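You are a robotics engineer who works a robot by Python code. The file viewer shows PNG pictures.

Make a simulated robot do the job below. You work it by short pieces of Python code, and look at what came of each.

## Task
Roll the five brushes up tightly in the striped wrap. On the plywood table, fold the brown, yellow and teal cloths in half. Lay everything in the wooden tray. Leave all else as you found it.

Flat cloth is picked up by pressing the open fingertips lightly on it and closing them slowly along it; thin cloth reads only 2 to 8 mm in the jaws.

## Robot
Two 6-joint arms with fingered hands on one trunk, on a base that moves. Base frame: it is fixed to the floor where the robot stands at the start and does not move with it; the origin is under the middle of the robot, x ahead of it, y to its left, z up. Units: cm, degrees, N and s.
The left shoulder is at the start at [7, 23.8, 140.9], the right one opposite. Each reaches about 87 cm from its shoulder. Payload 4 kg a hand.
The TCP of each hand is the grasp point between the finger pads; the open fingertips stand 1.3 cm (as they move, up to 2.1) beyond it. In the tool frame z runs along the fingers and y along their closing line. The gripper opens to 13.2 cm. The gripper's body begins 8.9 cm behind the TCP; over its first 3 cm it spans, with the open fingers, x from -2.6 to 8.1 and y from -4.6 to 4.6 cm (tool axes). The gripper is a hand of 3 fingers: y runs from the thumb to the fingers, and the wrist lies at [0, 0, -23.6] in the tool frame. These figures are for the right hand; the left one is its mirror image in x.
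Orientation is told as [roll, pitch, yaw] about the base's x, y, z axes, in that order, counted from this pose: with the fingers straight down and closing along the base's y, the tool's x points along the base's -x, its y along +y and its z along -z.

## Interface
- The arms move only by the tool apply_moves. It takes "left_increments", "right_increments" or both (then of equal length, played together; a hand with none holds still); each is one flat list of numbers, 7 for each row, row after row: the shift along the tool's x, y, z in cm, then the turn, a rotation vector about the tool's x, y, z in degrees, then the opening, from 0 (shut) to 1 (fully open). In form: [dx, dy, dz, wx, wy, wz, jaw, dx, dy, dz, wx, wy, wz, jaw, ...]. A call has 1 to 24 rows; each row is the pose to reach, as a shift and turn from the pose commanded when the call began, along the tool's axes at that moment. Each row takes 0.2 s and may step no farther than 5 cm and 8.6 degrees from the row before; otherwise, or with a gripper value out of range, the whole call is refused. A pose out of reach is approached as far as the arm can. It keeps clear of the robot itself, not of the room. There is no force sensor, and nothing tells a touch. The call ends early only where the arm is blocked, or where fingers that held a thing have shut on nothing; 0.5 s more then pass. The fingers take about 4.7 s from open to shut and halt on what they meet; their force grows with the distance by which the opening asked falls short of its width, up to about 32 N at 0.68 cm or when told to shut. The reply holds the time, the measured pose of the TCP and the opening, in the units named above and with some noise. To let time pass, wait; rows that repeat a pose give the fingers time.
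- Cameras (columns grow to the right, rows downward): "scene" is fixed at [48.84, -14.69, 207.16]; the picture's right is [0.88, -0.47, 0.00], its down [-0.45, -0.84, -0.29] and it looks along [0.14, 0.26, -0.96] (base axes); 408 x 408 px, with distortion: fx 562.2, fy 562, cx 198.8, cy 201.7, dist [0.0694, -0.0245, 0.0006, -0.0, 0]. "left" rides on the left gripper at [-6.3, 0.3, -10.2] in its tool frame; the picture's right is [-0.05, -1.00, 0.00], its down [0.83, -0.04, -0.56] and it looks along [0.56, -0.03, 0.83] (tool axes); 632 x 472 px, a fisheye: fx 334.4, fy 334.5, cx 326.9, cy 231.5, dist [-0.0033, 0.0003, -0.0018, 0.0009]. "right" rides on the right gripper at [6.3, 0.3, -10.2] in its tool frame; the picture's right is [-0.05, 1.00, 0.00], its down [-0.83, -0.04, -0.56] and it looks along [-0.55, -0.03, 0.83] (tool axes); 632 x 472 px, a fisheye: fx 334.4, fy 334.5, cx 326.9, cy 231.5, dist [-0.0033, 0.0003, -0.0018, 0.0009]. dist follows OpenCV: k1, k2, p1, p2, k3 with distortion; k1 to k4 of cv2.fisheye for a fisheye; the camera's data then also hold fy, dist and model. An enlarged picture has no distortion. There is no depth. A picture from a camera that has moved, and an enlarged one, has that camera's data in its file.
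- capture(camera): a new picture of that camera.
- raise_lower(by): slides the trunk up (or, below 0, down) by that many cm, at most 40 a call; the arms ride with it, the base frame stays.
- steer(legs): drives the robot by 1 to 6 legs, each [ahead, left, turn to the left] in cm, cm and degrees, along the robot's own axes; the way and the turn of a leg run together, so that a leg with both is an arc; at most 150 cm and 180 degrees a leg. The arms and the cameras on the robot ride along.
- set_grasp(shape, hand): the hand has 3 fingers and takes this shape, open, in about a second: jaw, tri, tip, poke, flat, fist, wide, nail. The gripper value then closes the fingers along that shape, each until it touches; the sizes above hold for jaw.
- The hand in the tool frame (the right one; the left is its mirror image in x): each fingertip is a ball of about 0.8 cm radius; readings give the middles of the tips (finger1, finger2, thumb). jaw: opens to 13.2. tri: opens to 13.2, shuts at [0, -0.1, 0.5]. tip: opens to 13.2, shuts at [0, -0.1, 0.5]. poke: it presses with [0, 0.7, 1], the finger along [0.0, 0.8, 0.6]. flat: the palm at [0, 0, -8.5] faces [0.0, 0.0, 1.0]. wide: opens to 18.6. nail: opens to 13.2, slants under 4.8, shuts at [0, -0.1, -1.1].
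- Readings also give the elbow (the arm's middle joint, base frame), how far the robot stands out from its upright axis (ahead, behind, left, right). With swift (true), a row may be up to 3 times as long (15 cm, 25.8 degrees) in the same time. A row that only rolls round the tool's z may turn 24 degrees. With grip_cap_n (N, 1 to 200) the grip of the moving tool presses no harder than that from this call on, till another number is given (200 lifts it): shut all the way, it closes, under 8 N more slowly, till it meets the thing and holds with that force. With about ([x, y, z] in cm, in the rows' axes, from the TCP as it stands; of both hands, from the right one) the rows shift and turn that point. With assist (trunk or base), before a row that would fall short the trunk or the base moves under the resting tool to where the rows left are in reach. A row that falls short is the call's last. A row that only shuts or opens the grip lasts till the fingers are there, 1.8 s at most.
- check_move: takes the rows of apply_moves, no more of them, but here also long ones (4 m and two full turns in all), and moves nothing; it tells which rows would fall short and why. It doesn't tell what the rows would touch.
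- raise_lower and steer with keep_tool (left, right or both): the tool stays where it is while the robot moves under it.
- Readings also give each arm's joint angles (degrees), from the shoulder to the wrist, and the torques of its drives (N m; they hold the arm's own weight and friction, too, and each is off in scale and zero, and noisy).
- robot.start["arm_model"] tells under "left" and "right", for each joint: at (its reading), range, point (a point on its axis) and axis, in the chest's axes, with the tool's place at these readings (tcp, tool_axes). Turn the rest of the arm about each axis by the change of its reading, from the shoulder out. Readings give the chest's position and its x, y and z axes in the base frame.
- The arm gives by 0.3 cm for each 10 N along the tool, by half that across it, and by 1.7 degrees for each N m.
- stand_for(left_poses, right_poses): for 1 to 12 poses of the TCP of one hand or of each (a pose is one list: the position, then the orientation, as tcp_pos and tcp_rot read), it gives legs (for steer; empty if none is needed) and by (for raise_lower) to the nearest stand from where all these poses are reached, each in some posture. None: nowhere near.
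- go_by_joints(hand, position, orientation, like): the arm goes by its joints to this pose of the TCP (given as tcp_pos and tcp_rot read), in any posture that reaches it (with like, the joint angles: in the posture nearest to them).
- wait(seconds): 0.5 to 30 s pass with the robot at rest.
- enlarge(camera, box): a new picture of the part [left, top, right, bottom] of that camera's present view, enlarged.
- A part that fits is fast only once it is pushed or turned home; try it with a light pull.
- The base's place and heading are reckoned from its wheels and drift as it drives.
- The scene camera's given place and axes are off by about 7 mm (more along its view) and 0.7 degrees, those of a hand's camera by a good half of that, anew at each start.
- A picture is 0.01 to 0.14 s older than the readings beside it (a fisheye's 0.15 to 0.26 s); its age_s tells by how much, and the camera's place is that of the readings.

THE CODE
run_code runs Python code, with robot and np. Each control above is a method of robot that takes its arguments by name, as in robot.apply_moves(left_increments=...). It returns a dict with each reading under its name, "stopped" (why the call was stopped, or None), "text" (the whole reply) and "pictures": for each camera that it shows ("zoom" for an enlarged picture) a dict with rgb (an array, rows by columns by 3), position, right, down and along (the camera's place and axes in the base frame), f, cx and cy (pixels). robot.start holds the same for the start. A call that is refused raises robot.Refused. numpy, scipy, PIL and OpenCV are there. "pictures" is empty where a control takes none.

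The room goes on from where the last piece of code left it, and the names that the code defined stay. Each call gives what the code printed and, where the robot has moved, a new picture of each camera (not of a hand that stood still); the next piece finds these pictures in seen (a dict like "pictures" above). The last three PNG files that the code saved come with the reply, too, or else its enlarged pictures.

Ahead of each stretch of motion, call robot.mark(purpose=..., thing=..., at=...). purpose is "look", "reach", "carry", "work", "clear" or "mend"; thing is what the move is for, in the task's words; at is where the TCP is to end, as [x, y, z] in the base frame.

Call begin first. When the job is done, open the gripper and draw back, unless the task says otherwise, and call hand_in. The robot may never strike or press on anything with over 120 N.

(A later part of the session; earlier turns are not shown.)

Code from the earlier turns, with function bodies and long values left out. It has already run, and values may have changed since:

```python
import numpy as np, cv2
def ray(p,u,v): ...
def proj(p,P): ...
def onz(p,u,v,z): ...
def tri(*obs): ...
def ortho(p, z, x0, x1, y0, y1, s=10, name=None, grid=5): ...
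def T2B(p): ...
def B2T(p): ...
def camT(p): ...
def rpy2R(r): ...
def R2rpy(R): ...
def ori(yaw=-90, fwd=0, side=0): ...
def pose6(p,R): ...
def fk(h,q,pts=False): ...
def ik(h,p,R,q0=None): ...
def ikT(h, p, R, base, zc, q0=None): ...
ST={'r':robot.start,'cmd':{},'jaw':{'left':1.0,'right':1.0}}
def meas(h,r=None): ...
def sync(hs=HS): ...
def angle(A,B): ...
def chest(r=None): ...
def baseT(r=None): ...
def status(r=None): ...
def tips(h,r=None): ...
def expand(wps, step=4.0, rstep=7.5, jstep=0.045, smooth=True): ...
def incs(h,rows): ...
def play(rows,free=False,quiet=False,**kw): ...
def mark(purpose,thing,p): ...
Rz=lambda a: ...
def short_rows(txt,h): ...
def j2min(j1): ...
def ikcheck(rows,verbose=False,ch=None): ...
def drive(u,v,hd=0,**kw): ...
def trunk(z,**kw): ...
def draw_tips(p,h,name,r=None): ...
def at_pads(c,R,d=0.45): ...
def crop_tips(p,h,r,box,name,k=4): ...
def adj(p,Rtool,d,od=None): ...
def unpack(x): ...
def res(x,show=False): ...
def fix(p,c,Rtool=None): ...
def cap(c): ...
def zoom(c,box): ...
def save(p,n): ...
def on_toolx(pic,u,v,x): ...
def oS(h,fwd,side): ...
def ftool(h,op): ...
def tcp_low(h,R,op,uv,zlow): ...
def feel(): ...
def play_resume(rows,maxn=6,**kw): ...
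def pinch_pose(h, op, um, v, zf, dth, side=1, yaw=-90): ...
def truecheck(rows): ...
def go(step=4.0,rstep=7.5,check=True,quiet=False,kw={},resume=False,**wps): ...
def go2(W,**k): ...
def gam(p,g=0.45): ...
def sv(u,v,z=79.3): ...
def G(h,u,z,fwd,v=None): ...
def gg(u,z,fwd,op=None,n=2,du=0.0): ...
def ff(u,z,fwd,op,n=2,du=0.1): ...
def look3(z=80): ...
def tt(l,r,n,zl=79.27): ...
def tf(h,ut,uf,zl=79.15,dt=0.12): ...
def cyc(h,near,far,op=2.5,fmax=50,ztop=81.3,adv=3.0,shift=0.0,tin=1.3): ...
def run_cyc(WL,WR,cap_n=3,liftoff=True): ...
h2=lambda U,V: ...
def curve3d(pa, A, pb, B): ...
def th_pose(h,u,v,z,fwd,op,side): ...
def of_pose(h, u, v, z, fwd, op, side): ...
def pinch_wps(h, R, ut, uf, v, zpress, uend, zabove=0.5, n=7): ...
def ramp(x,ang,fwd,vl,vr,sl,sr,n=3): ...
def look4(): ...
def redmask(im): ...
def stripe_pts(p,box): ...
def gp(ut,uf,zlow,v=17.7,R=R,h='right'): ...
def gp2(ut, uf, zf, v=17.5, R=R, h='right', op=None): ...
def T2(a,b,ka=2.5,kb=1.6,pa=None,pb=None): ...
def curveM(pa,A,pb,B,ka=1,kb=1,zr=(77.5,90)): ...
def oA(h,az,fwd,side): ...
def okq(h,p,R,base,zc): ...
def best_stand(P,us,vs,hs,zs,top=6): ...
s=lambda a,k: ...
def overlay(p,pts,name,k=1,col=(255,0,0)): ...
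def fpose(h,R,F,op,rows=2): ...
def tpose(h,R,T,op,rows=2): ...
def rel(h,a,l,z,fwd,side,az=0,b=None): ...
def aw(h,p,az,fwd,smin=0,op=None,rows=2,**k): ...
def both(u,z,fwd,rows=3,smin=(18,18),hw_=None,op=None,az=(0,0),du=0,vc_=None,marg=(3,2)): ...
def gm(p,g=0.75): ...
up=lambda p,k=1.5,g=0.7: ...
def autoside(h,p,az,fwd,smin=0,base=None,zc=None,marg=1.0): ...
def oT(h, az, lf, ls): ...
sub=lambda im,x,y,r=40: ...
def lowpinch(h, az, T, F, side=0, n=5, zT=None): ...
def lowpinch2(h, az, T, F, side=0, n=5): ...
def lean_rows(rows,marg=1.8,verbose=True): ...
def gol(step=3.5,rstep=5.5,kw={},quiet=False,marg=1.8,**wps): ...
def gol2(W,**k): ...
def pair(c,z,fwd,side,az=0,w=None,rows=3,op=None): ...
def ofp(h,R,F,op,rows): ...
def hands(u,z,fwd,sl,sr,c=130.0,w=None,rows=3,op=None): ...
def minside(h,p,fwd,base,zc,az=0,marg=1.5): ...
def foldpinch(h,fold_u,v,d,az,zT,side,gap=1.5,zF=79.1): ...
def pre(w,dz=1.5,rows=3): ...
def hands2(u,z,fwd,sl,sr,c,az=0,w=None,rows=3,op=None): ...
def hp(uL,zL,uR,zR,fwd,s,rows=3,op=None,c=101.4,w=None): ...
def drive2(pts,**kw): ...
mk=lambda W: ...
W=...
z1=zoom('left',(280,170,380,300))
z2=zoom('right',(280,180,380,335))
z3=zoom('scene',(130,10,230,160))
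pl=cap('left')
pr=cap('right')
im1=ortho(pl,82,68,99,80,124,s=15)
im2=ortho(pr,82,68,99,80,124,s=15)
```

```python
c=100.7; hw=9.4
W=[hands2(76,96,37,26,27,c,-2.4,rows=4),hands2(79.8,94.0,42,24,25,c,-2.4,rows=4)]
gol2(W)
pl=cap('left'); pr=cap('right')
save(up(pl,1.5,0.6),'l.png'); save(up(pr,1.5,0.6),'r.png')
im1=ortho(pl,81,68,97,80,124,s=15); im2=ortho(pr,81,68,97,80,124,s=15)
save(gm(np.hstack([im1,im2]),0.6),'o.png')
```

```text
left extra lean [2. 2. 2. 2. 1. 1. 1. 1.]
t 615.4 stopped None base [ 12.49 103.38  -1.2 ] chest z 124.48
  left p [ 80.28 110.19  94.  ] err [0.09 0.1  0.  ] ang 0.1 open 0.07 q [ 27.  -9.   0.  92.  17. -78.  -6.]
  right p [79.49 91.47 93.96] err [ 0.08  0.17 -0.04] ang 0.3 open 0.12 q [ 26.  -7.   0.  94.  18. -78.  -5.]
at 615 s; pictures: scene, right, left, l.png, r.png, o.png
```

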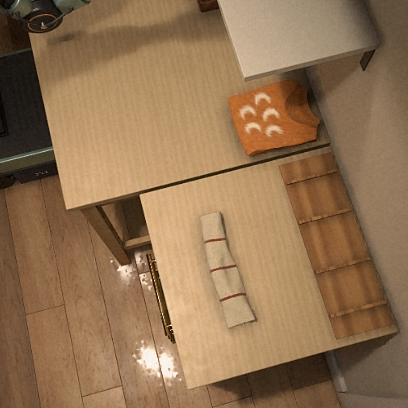

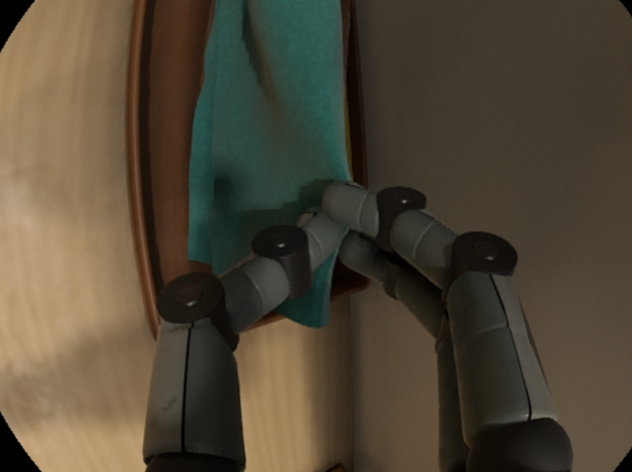

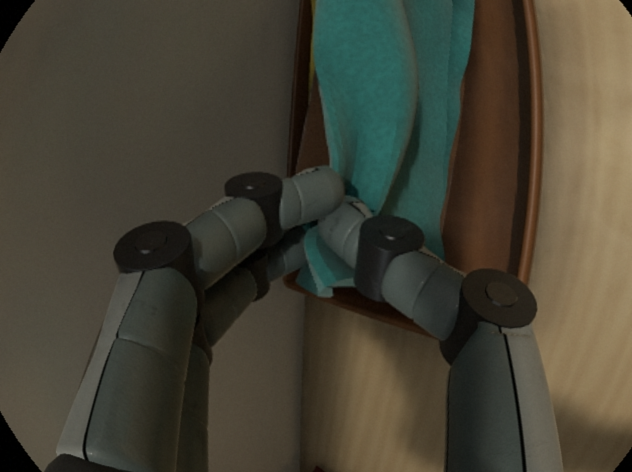

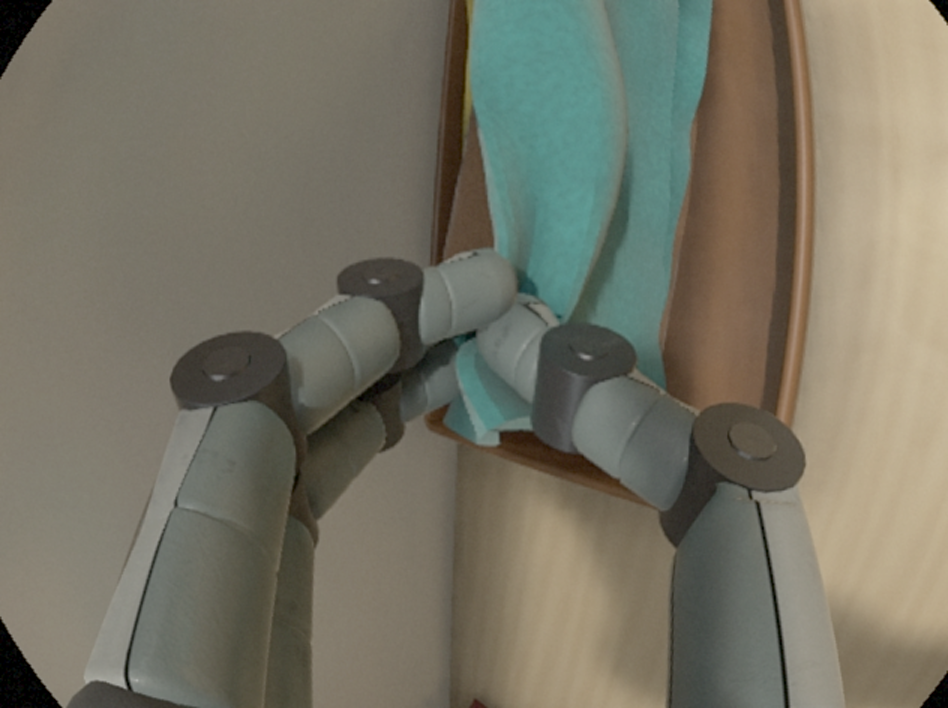

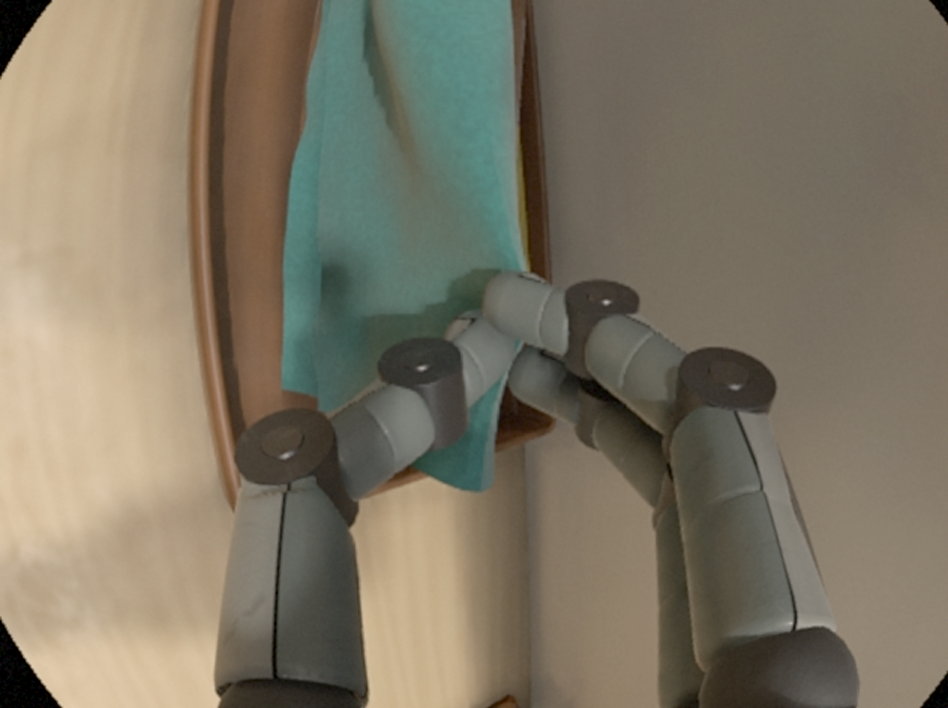

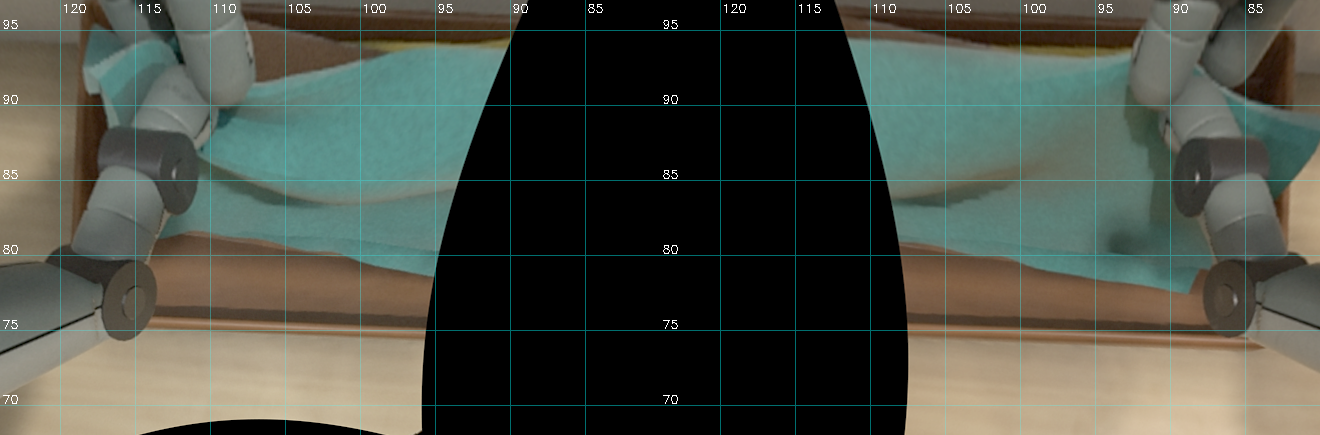

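```python
z1=zoom('left',(400,0,520,270)); z2=zoom('right',(160,150,280,290)); z3=zoom('right',(170,0,280,150))
save(up(z1,1.5,0.5),'z1.png'); save(up(z2,1.5,0.5),'z2.png'); save(up(z3,1.5,0.5),'z3.png')
print(pl['position'],pr['position'])
```

```text
[ 73.21 109.08 102.19] [ 71.32  93.67 103.19]
at 616 s; pictures: z1.png, z2.png, z3.png
```

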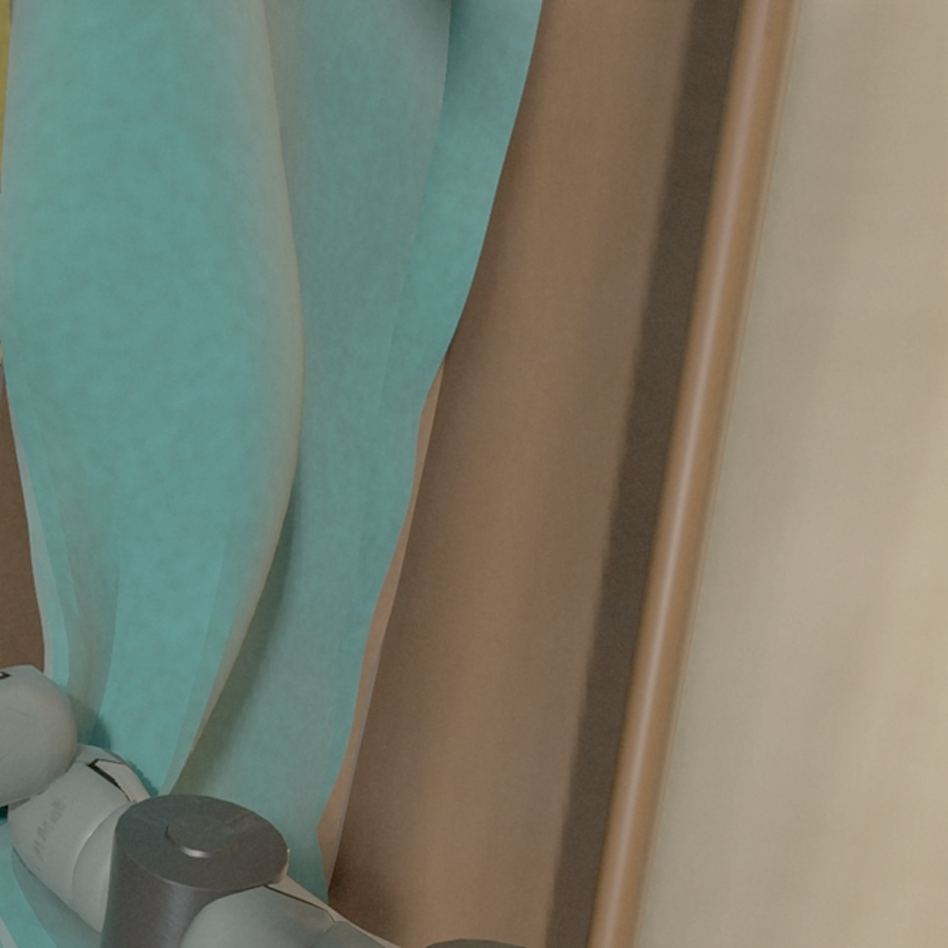

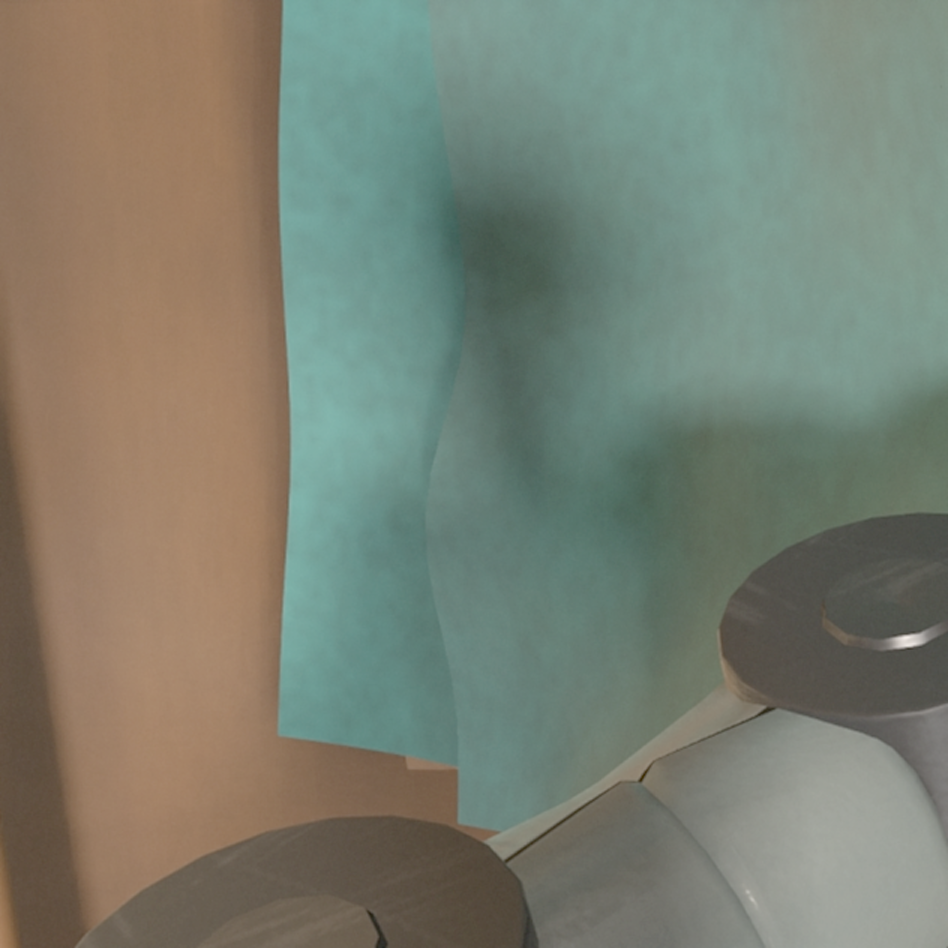

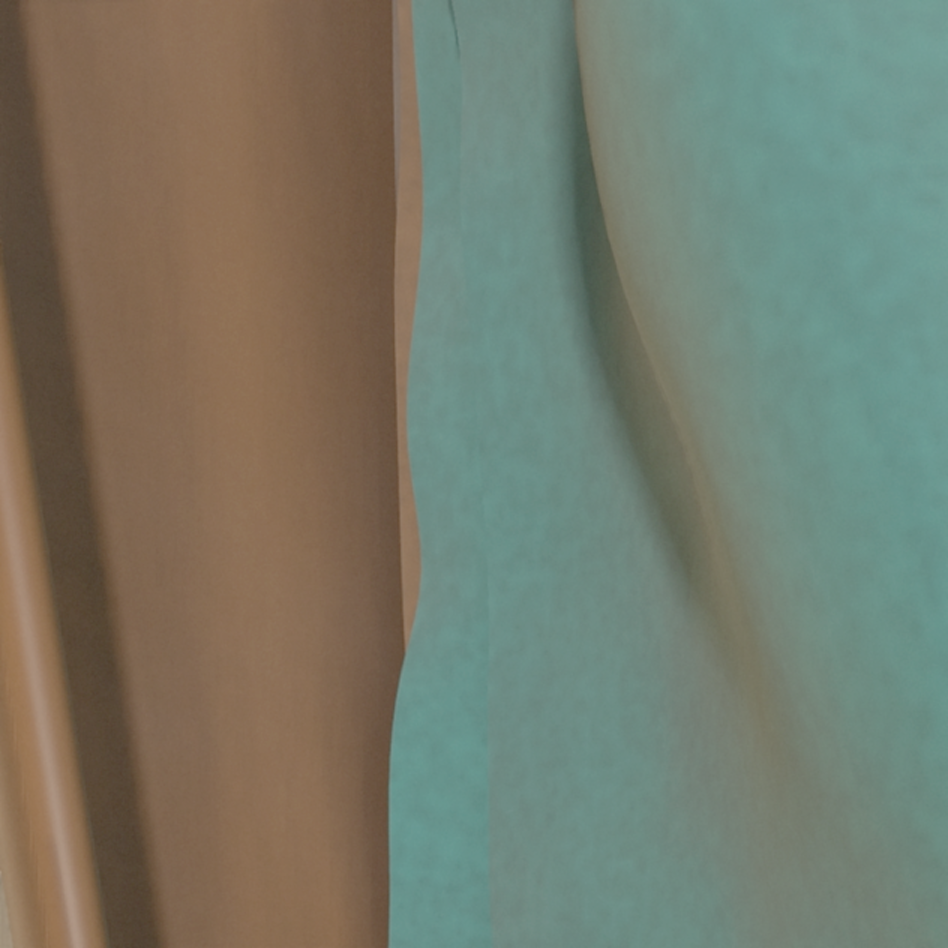

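```python
W=[hp(80.5,94.0,82.4,94.0,42,23,rows=4,c=100.8),hp(80.3,93.2,79.6,92.6,41,24,rows=4,c=100.8)]
gol2(W)
pl=cap('left'); pr=cap('right')
save(up(pl,1.5,0.6),'l.png'); save(up(pr,1.5,0.6),'r.png')
im1=ortho(pl,80.5,68,97,80,124,s=15); im2=ortho(pr,80.5,68,97,80,124,s=15)
save(gm(np.hstack([im1,im2]),0.6),'o.png')
```

```text
left extra lean [ 8. 10. 12. 13. 12. 10.  8.  7.]
t 618.4 stopped None base [ 12.49 103.38  -1.2 ] chest z 124.48
  left p [ 80.35 110.38  93.2 ] err [0.05 0.2  0.  ] ang 0.3 open 0.07 q [ 26.  -6.   0.  90.  25. -75.  -4.]
  right p [79.66 91.57 92.59] err [ 0.06  0.16 -0.01] ang 0.4 open 0.12 q [ 26.  -6.   0.  91.  19. -77.  -6.]
at 618 s; pictures: scene, right, left, l.png, r.png, o.png
```

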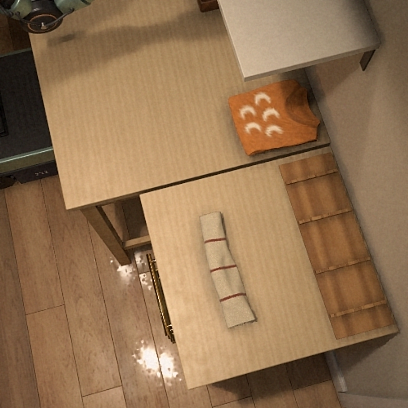

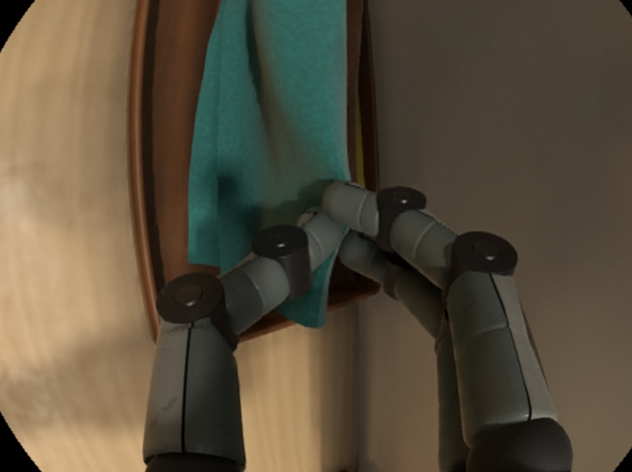

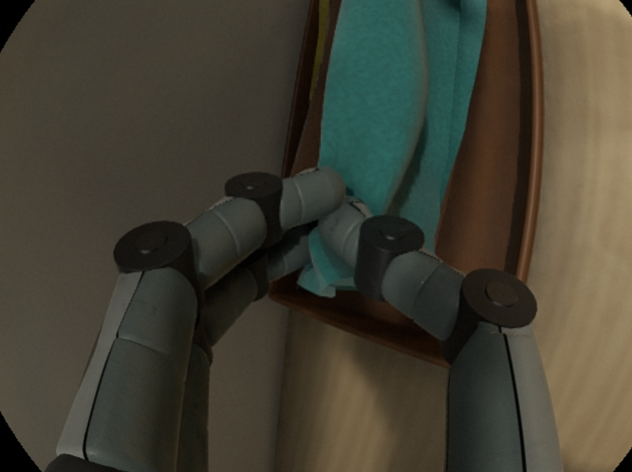

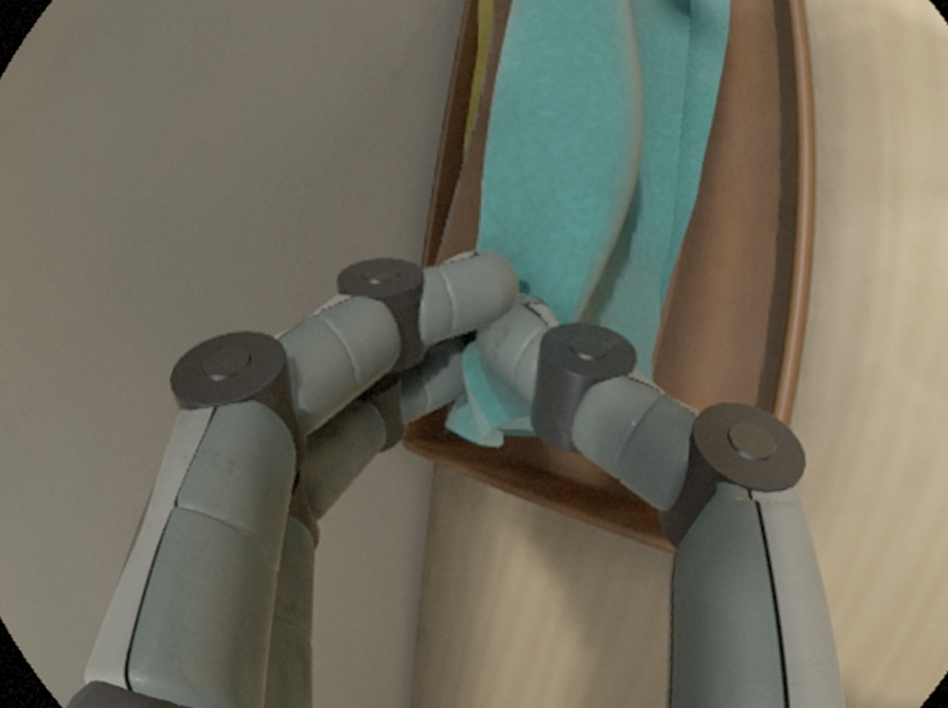

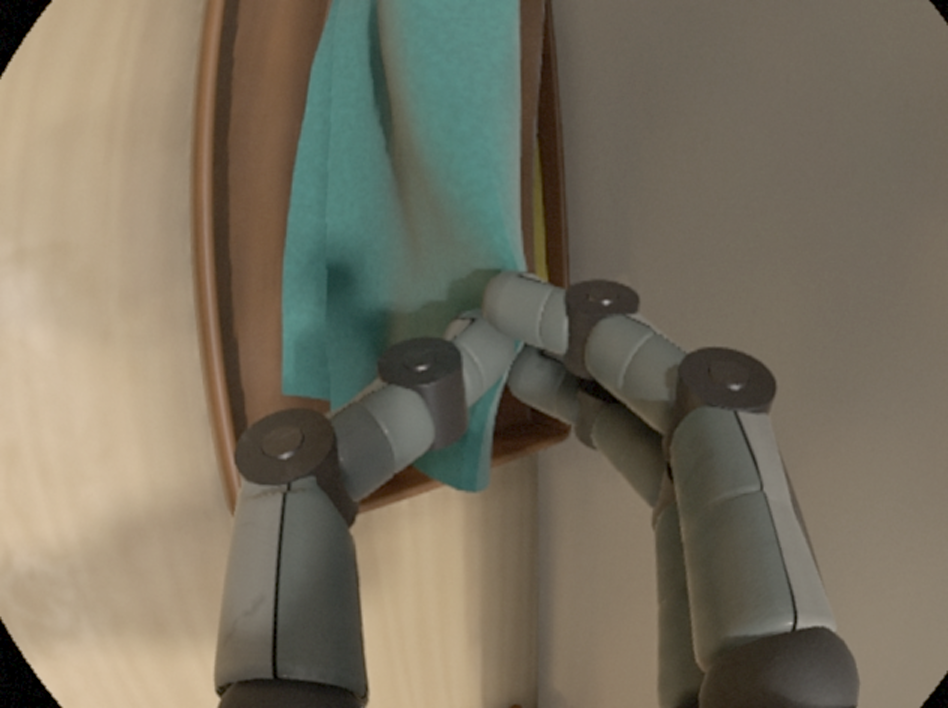

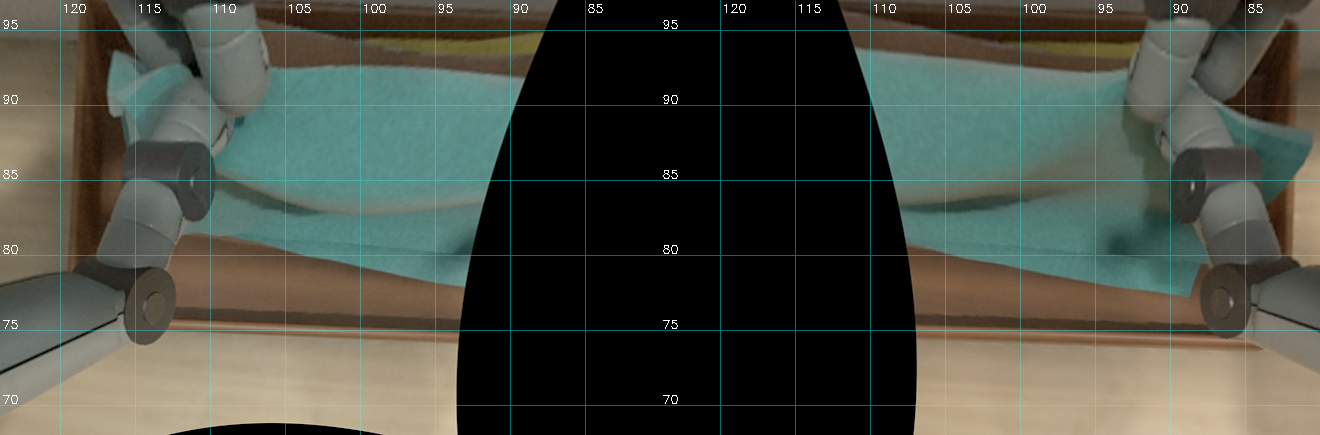

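```python
def hq(uL,zL,uR,zR,fwd,s,rows=3,az=-2.4,c=100.8):
    ww=np.sqrt(hw*hw-((uL-uR)/2)**2-((zL-zR)/2)**2)
    return (((uL,c+ww,zL),oA('left',az,fwd,s+2),None,rows),((uR,c-ww,zR),oA('right',az,fwd,s),None,rows))
mark('mend','teal cloth',(91.8,110.2,84))
W=[hq(80.2,95.0,80.0,96.6,47,25,rows=5)]
gol2(W)
pl=cap('left'); pr=cap('right')
save(up(pl,1.5,0.6),'l.png'); save(up(pr,1.5,0.6),'r.png')
im1=ortho(pl,80.5,68,97,80,124,s=15); im2=ortho(pr,80.5,68,97,80,124,s=15)
save(gm(np.hstack([im1,im2]),0.6),'o.png')
```

```text
t 620.0 stopped None base [ 12.49 103.38  -1.2 ] chest z 124.48
  left p [ 80.27 110.36  94.91] err [ 0.07  0.19 -0.09] ang 0.3 open 0.05 q [ 25.  -7.   0.  94.  22. -74. -10.]
  right p [79.99 91.57 96.61] err [-0.01  0.13  0.01] ang 0.4 open 0.12 q [ 26.  -7.   0.  97.  18. -77.  -7.]
at 620 s; pictures: scene, right, left, l.png, r.png, o.png
```

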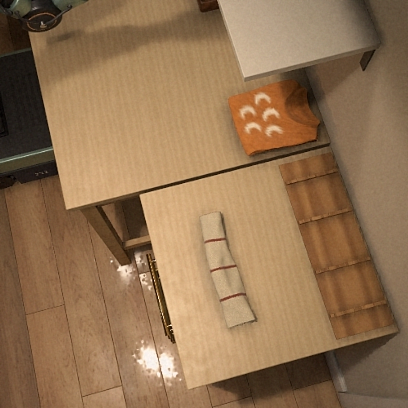

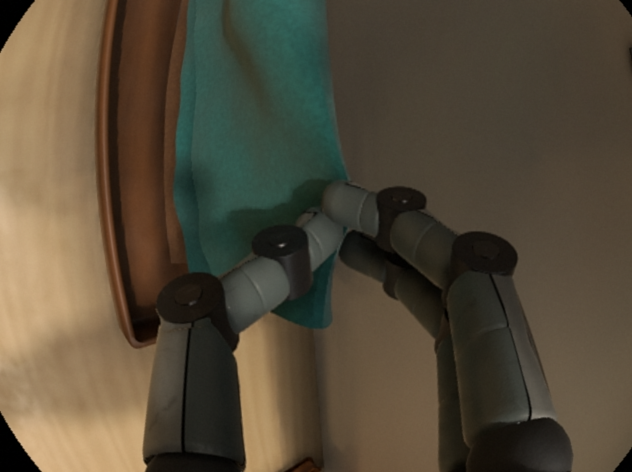

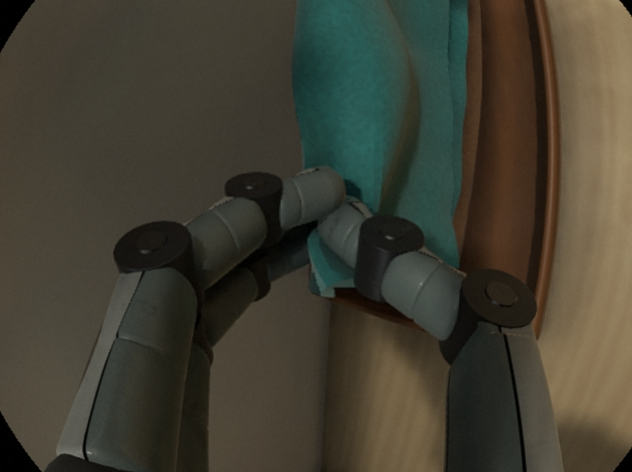

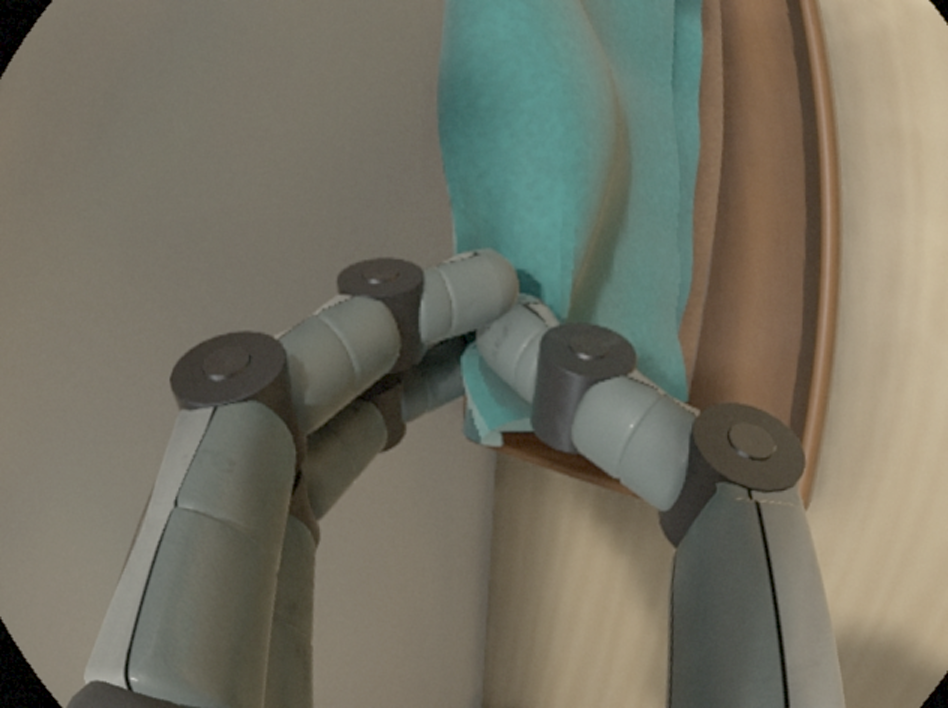

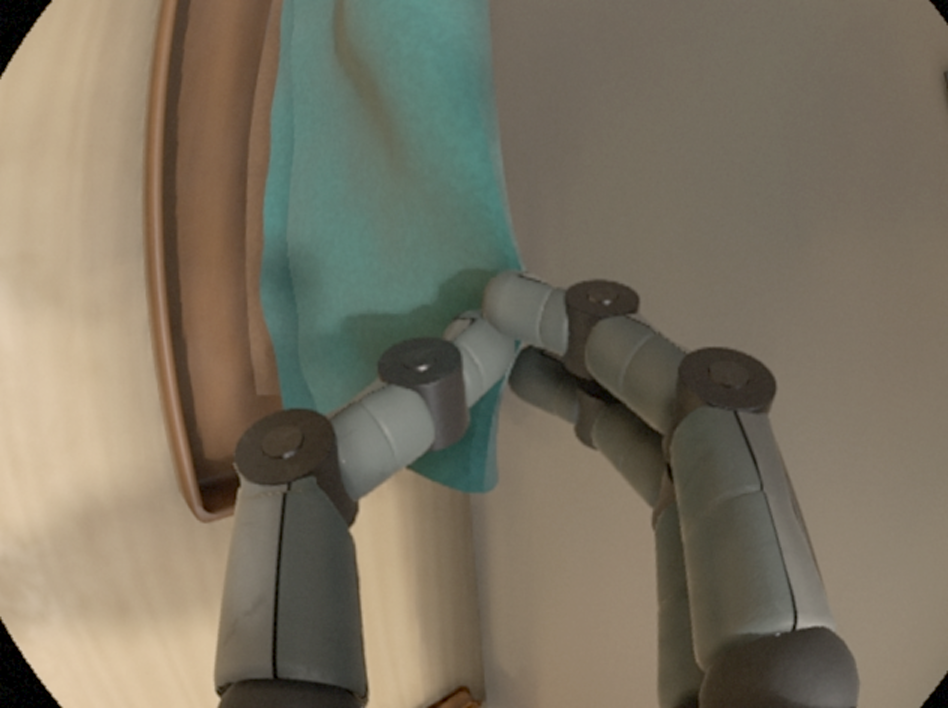

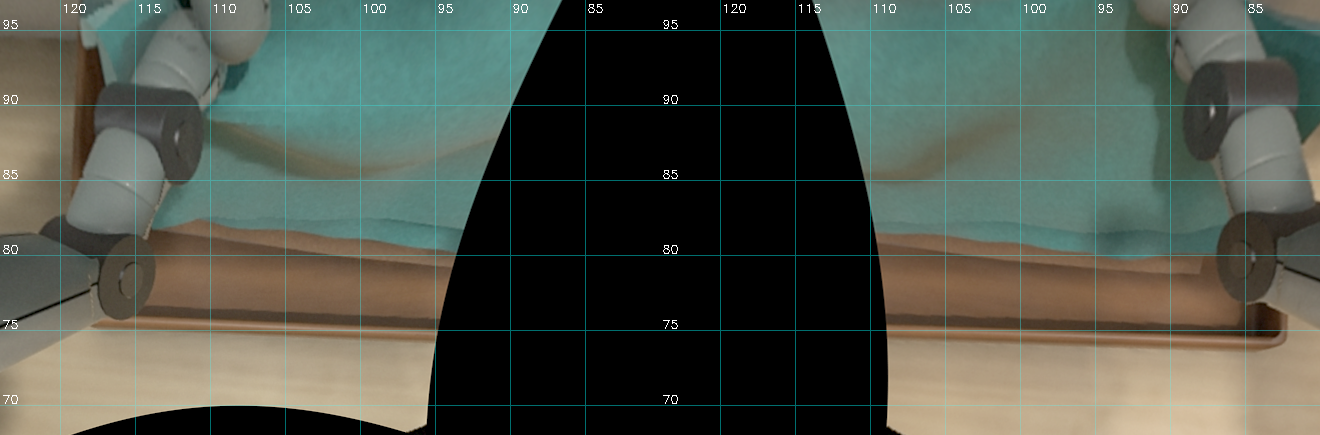

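```python
W=[hq(80.3,94.2,80.3,95.2,46,25,rows=3),hq(80.0,93.3,79.6,93.6,44,24,rows=3),hq(79.8,92.3,79.1,92.1,42,24,rows=3)]
gol2(W)
pl=cap('left'); pr=cap('right')
save(up(pl,1.5,0.6),'l.png'); save(up(pr,1.5,0.6),'r.png')
im1=ortho(pl,80.5,68,97,80,124,s=15); im2=ortho(pr,80.5,68,97,80,124,s=15)
save(gm(np.hstack([im1,im2]),0.6),'o.png')
```

```text
t 622.7 stopped None base [ 12.49 103.38  -1.2 ] chest z 124.48
  left p [ 79.83 110.38  92.27] err [ 0.03  0.19 -0.03] ang 0.3 open 0.05 q [ 25.  -8.   0.  91.  20. -76.  -8.]
  right p [79.11 91.57 92.11] err [0.01 0.16 0.01] ang 0.2 open 0.12 q [ 24.  -7.   0.  93.  17. -76.  -6.]
at 623 s; pictures: scene, right, left, l.png, r.png, o.png
```

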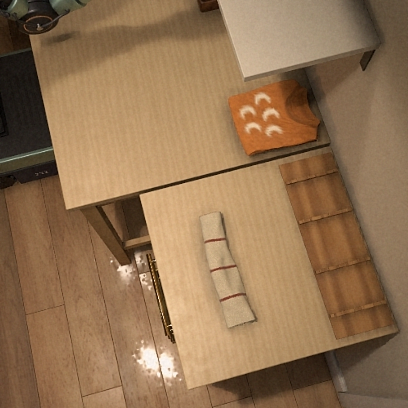

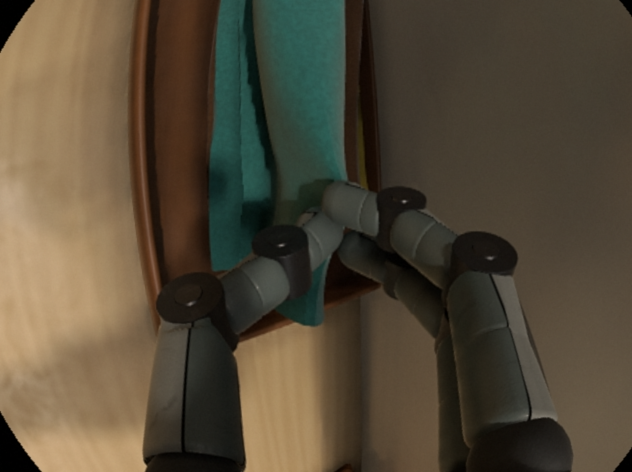

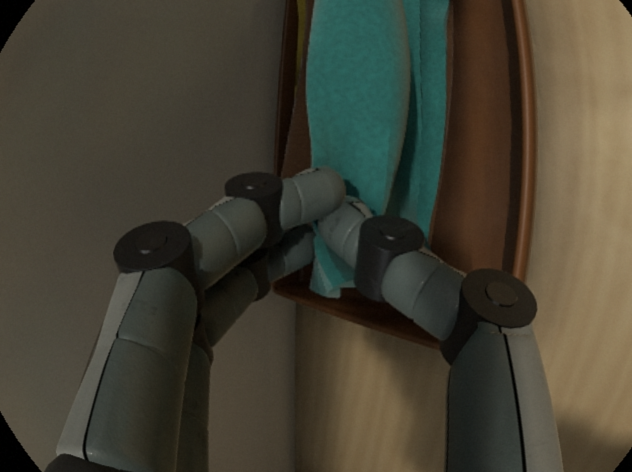

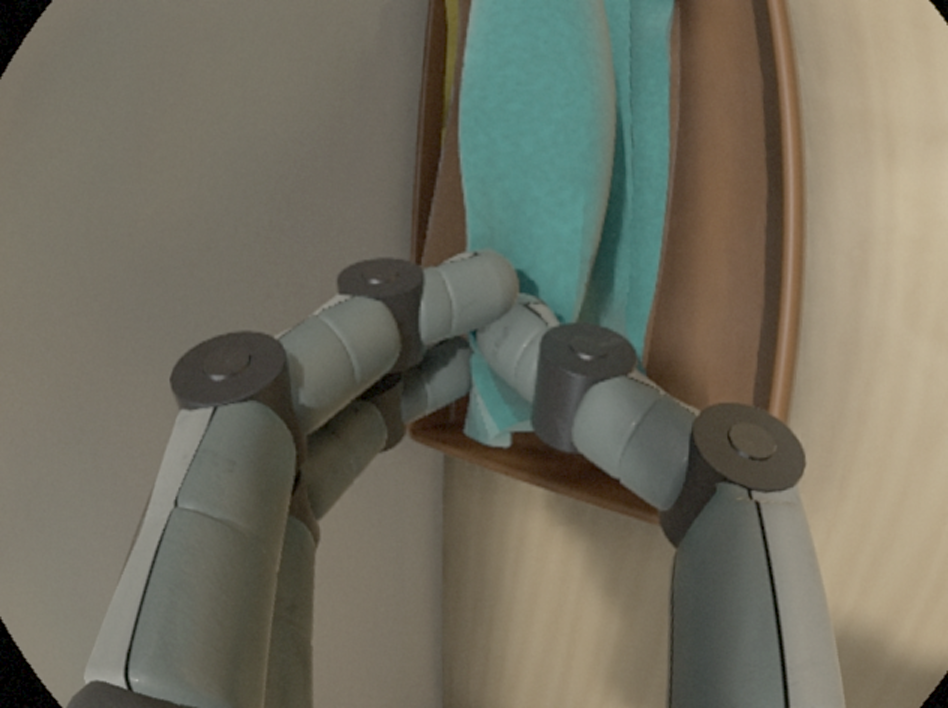

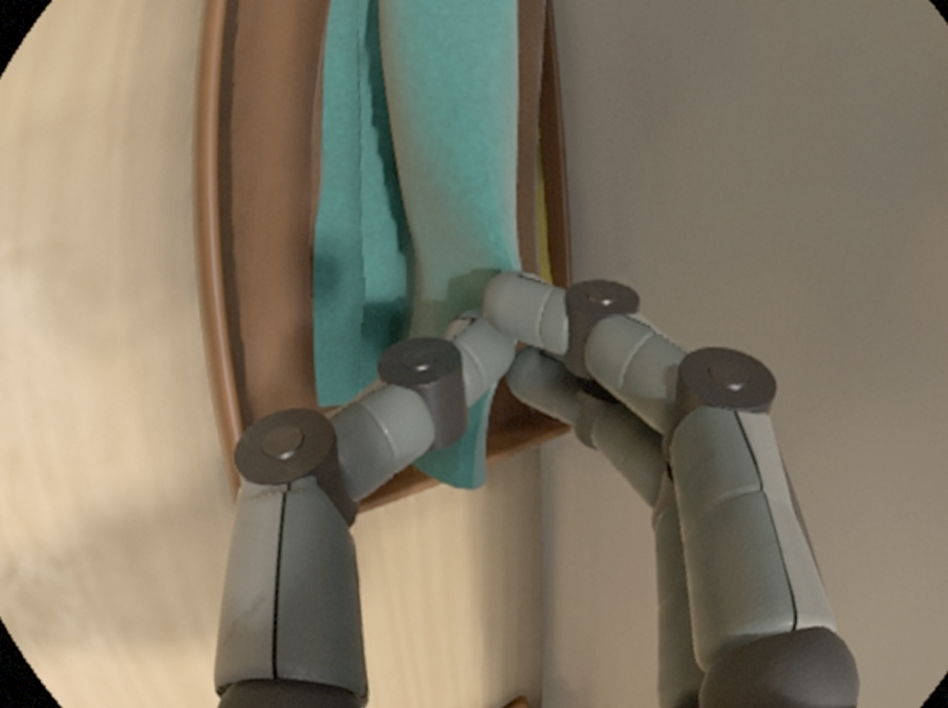

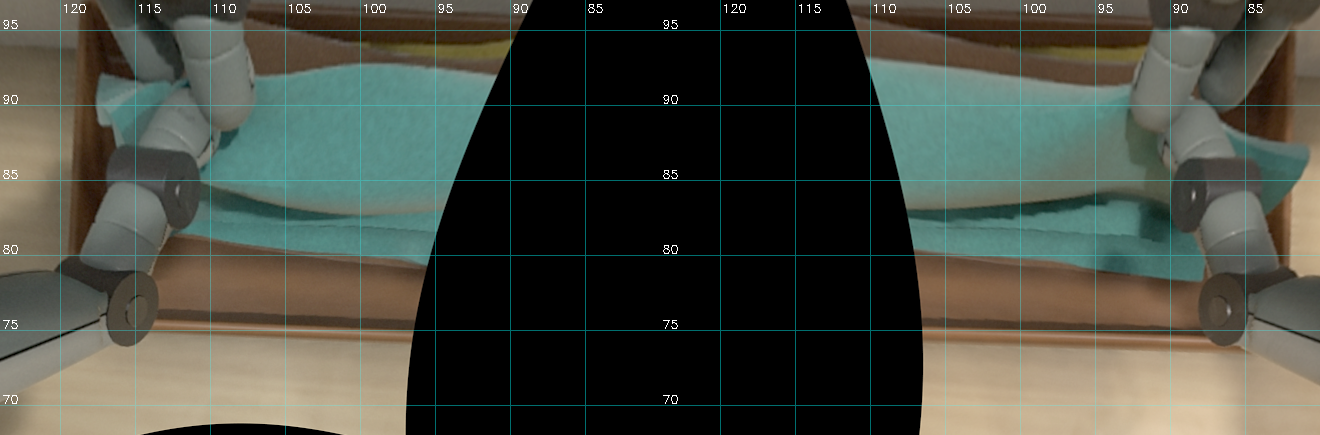

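```python
W=[hq(79.3,93.7,78.2,93.9,40,25,rows=3),hq(78.6,93.7,76.4,93.9,37,26,rows=3)]
gol2(W)
pl=cap('left'); pr=cap('right')
save(up(pl,1.5,0.6),'l.png'); save(up(pr,1.5,0.6),'r.png')
im1=ortho(pl,80.5,68,97,80,124,s=15); im2=ortho(pr,80.5,68,97,80,124,s=15)
save(gm(np.hstack([im1,im2]),0.6),'o.png')
```

```text
t 624.4 stopped None base [ 12.49 103.38  -1.2 ] chest z 124.48
  left p [ 78.7  110.28  93.69] err [ 0.1   0.14 -0.01] ang 0.2 open 0.05 q [ 28.  -7.   0.  92.  22. -83.  -5.]
  right p [76.39 91.63 93.88] err [-0.01  0.17 -0.02] ang 0.3 open 0.12 q [ 24.  -7.   0.  98.  19. -86.  -2.]
at 624 s; pictures: scene, right, left, l.png, r.png, o.png
```

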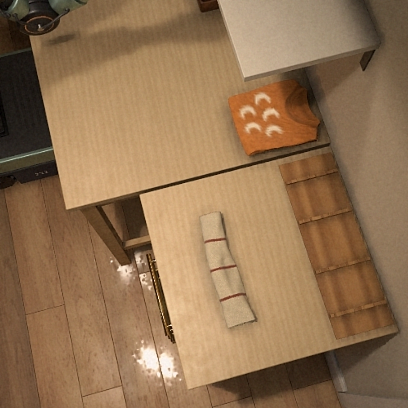

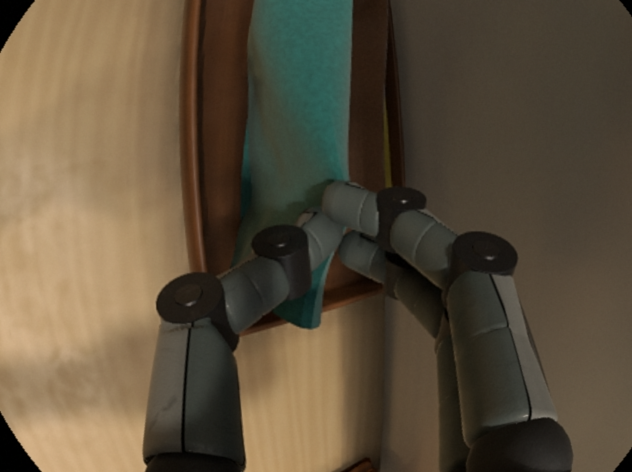

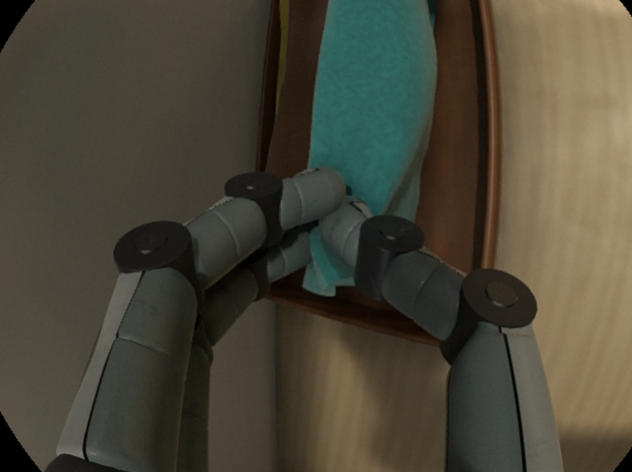

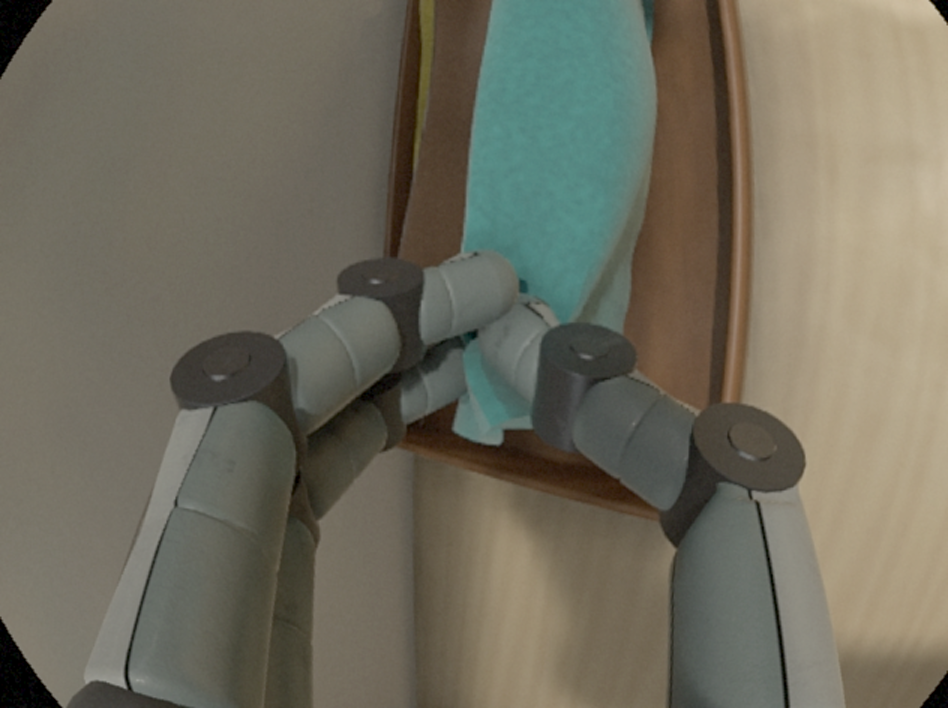

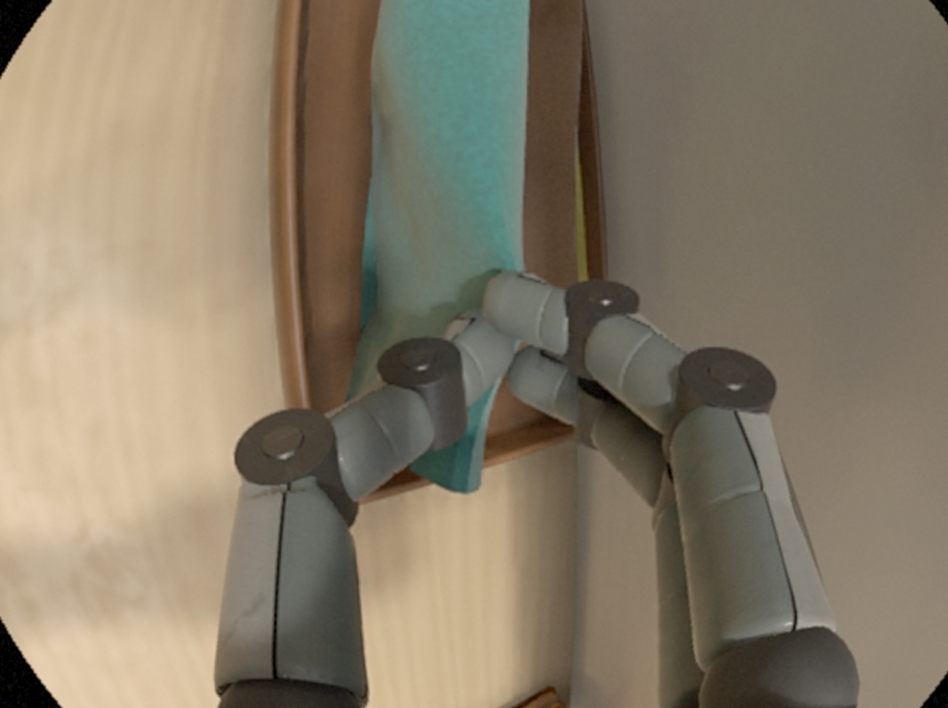

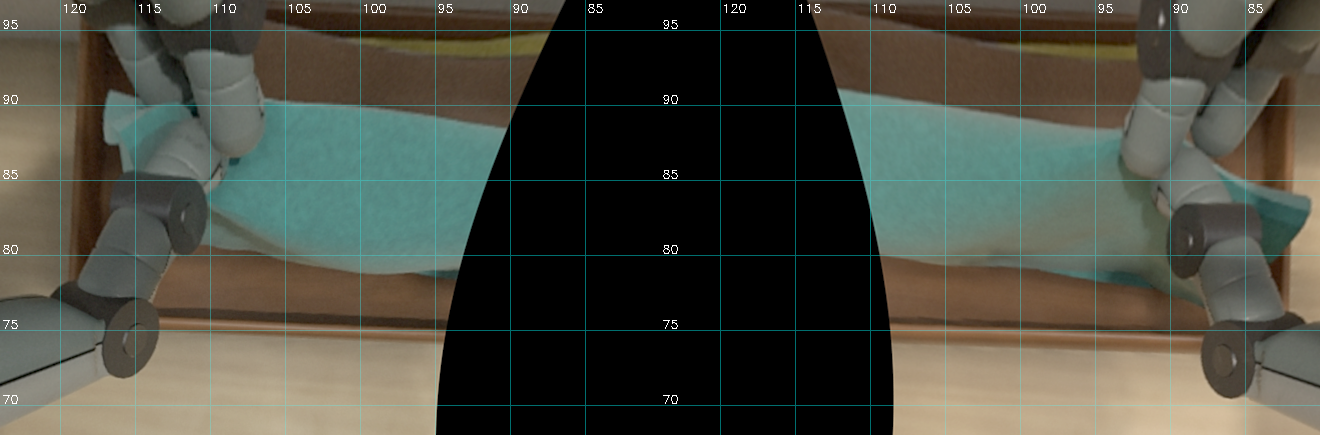

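```python
mark('carry','teal cloth',(90.8,110.2,84.1))
W=[hq(78.9,92.2,76.8,92.2,37,26,rows=3),hq(81.7,89.6,79.6,89.6,39,22,rows=3,az=-4),hq(85.5,86.8,83.3,86.7,41,16,rows=3,az=-5),hq(89.0,84.8,86.8,84.6,42,11,rows=3,az=-5),hq(90.6,84.1,88.3,83.8,42,9,rows=2,az=-5)]
gol2(W)
pl=cap('left'); pr=cap('right')
save(up(pl,1.5,0.6),'l.png'); save(up(pr,1.5,0.6),'r.png')
im1=ortho(pl,80.7,72,97,80,124,s=15); im2=ortho(pr,80.7,72,97,80,124,s=15)
save(gm(np.hstack([im1,im2]),0.6),'o.png')
```

```text
right extra lean [0. 0. 0. 0. 0. 0. 0. 1. 1. 0. 0. 0. 0. 0.]
t 628.7 stopped None base [ 12.49 103.38  -1.2 ] chest z 124.48
  left p [ 90.68 110.2   84.05] err [ 0.08  0.07 -0.05] ang 0.3 open 0.05 q [ 44. -10.   0.  46.   5. -49.  -5.]
  right p [88.41 91.56 83.76] err [ 0.11  0.09 -0.04] ang 0.1 open 0.12 q [ 38. -12.   0.  56.  -7. -52.   6.]
at 629 s; pictures: scene, right, left, l.png, r.png, o.png
```

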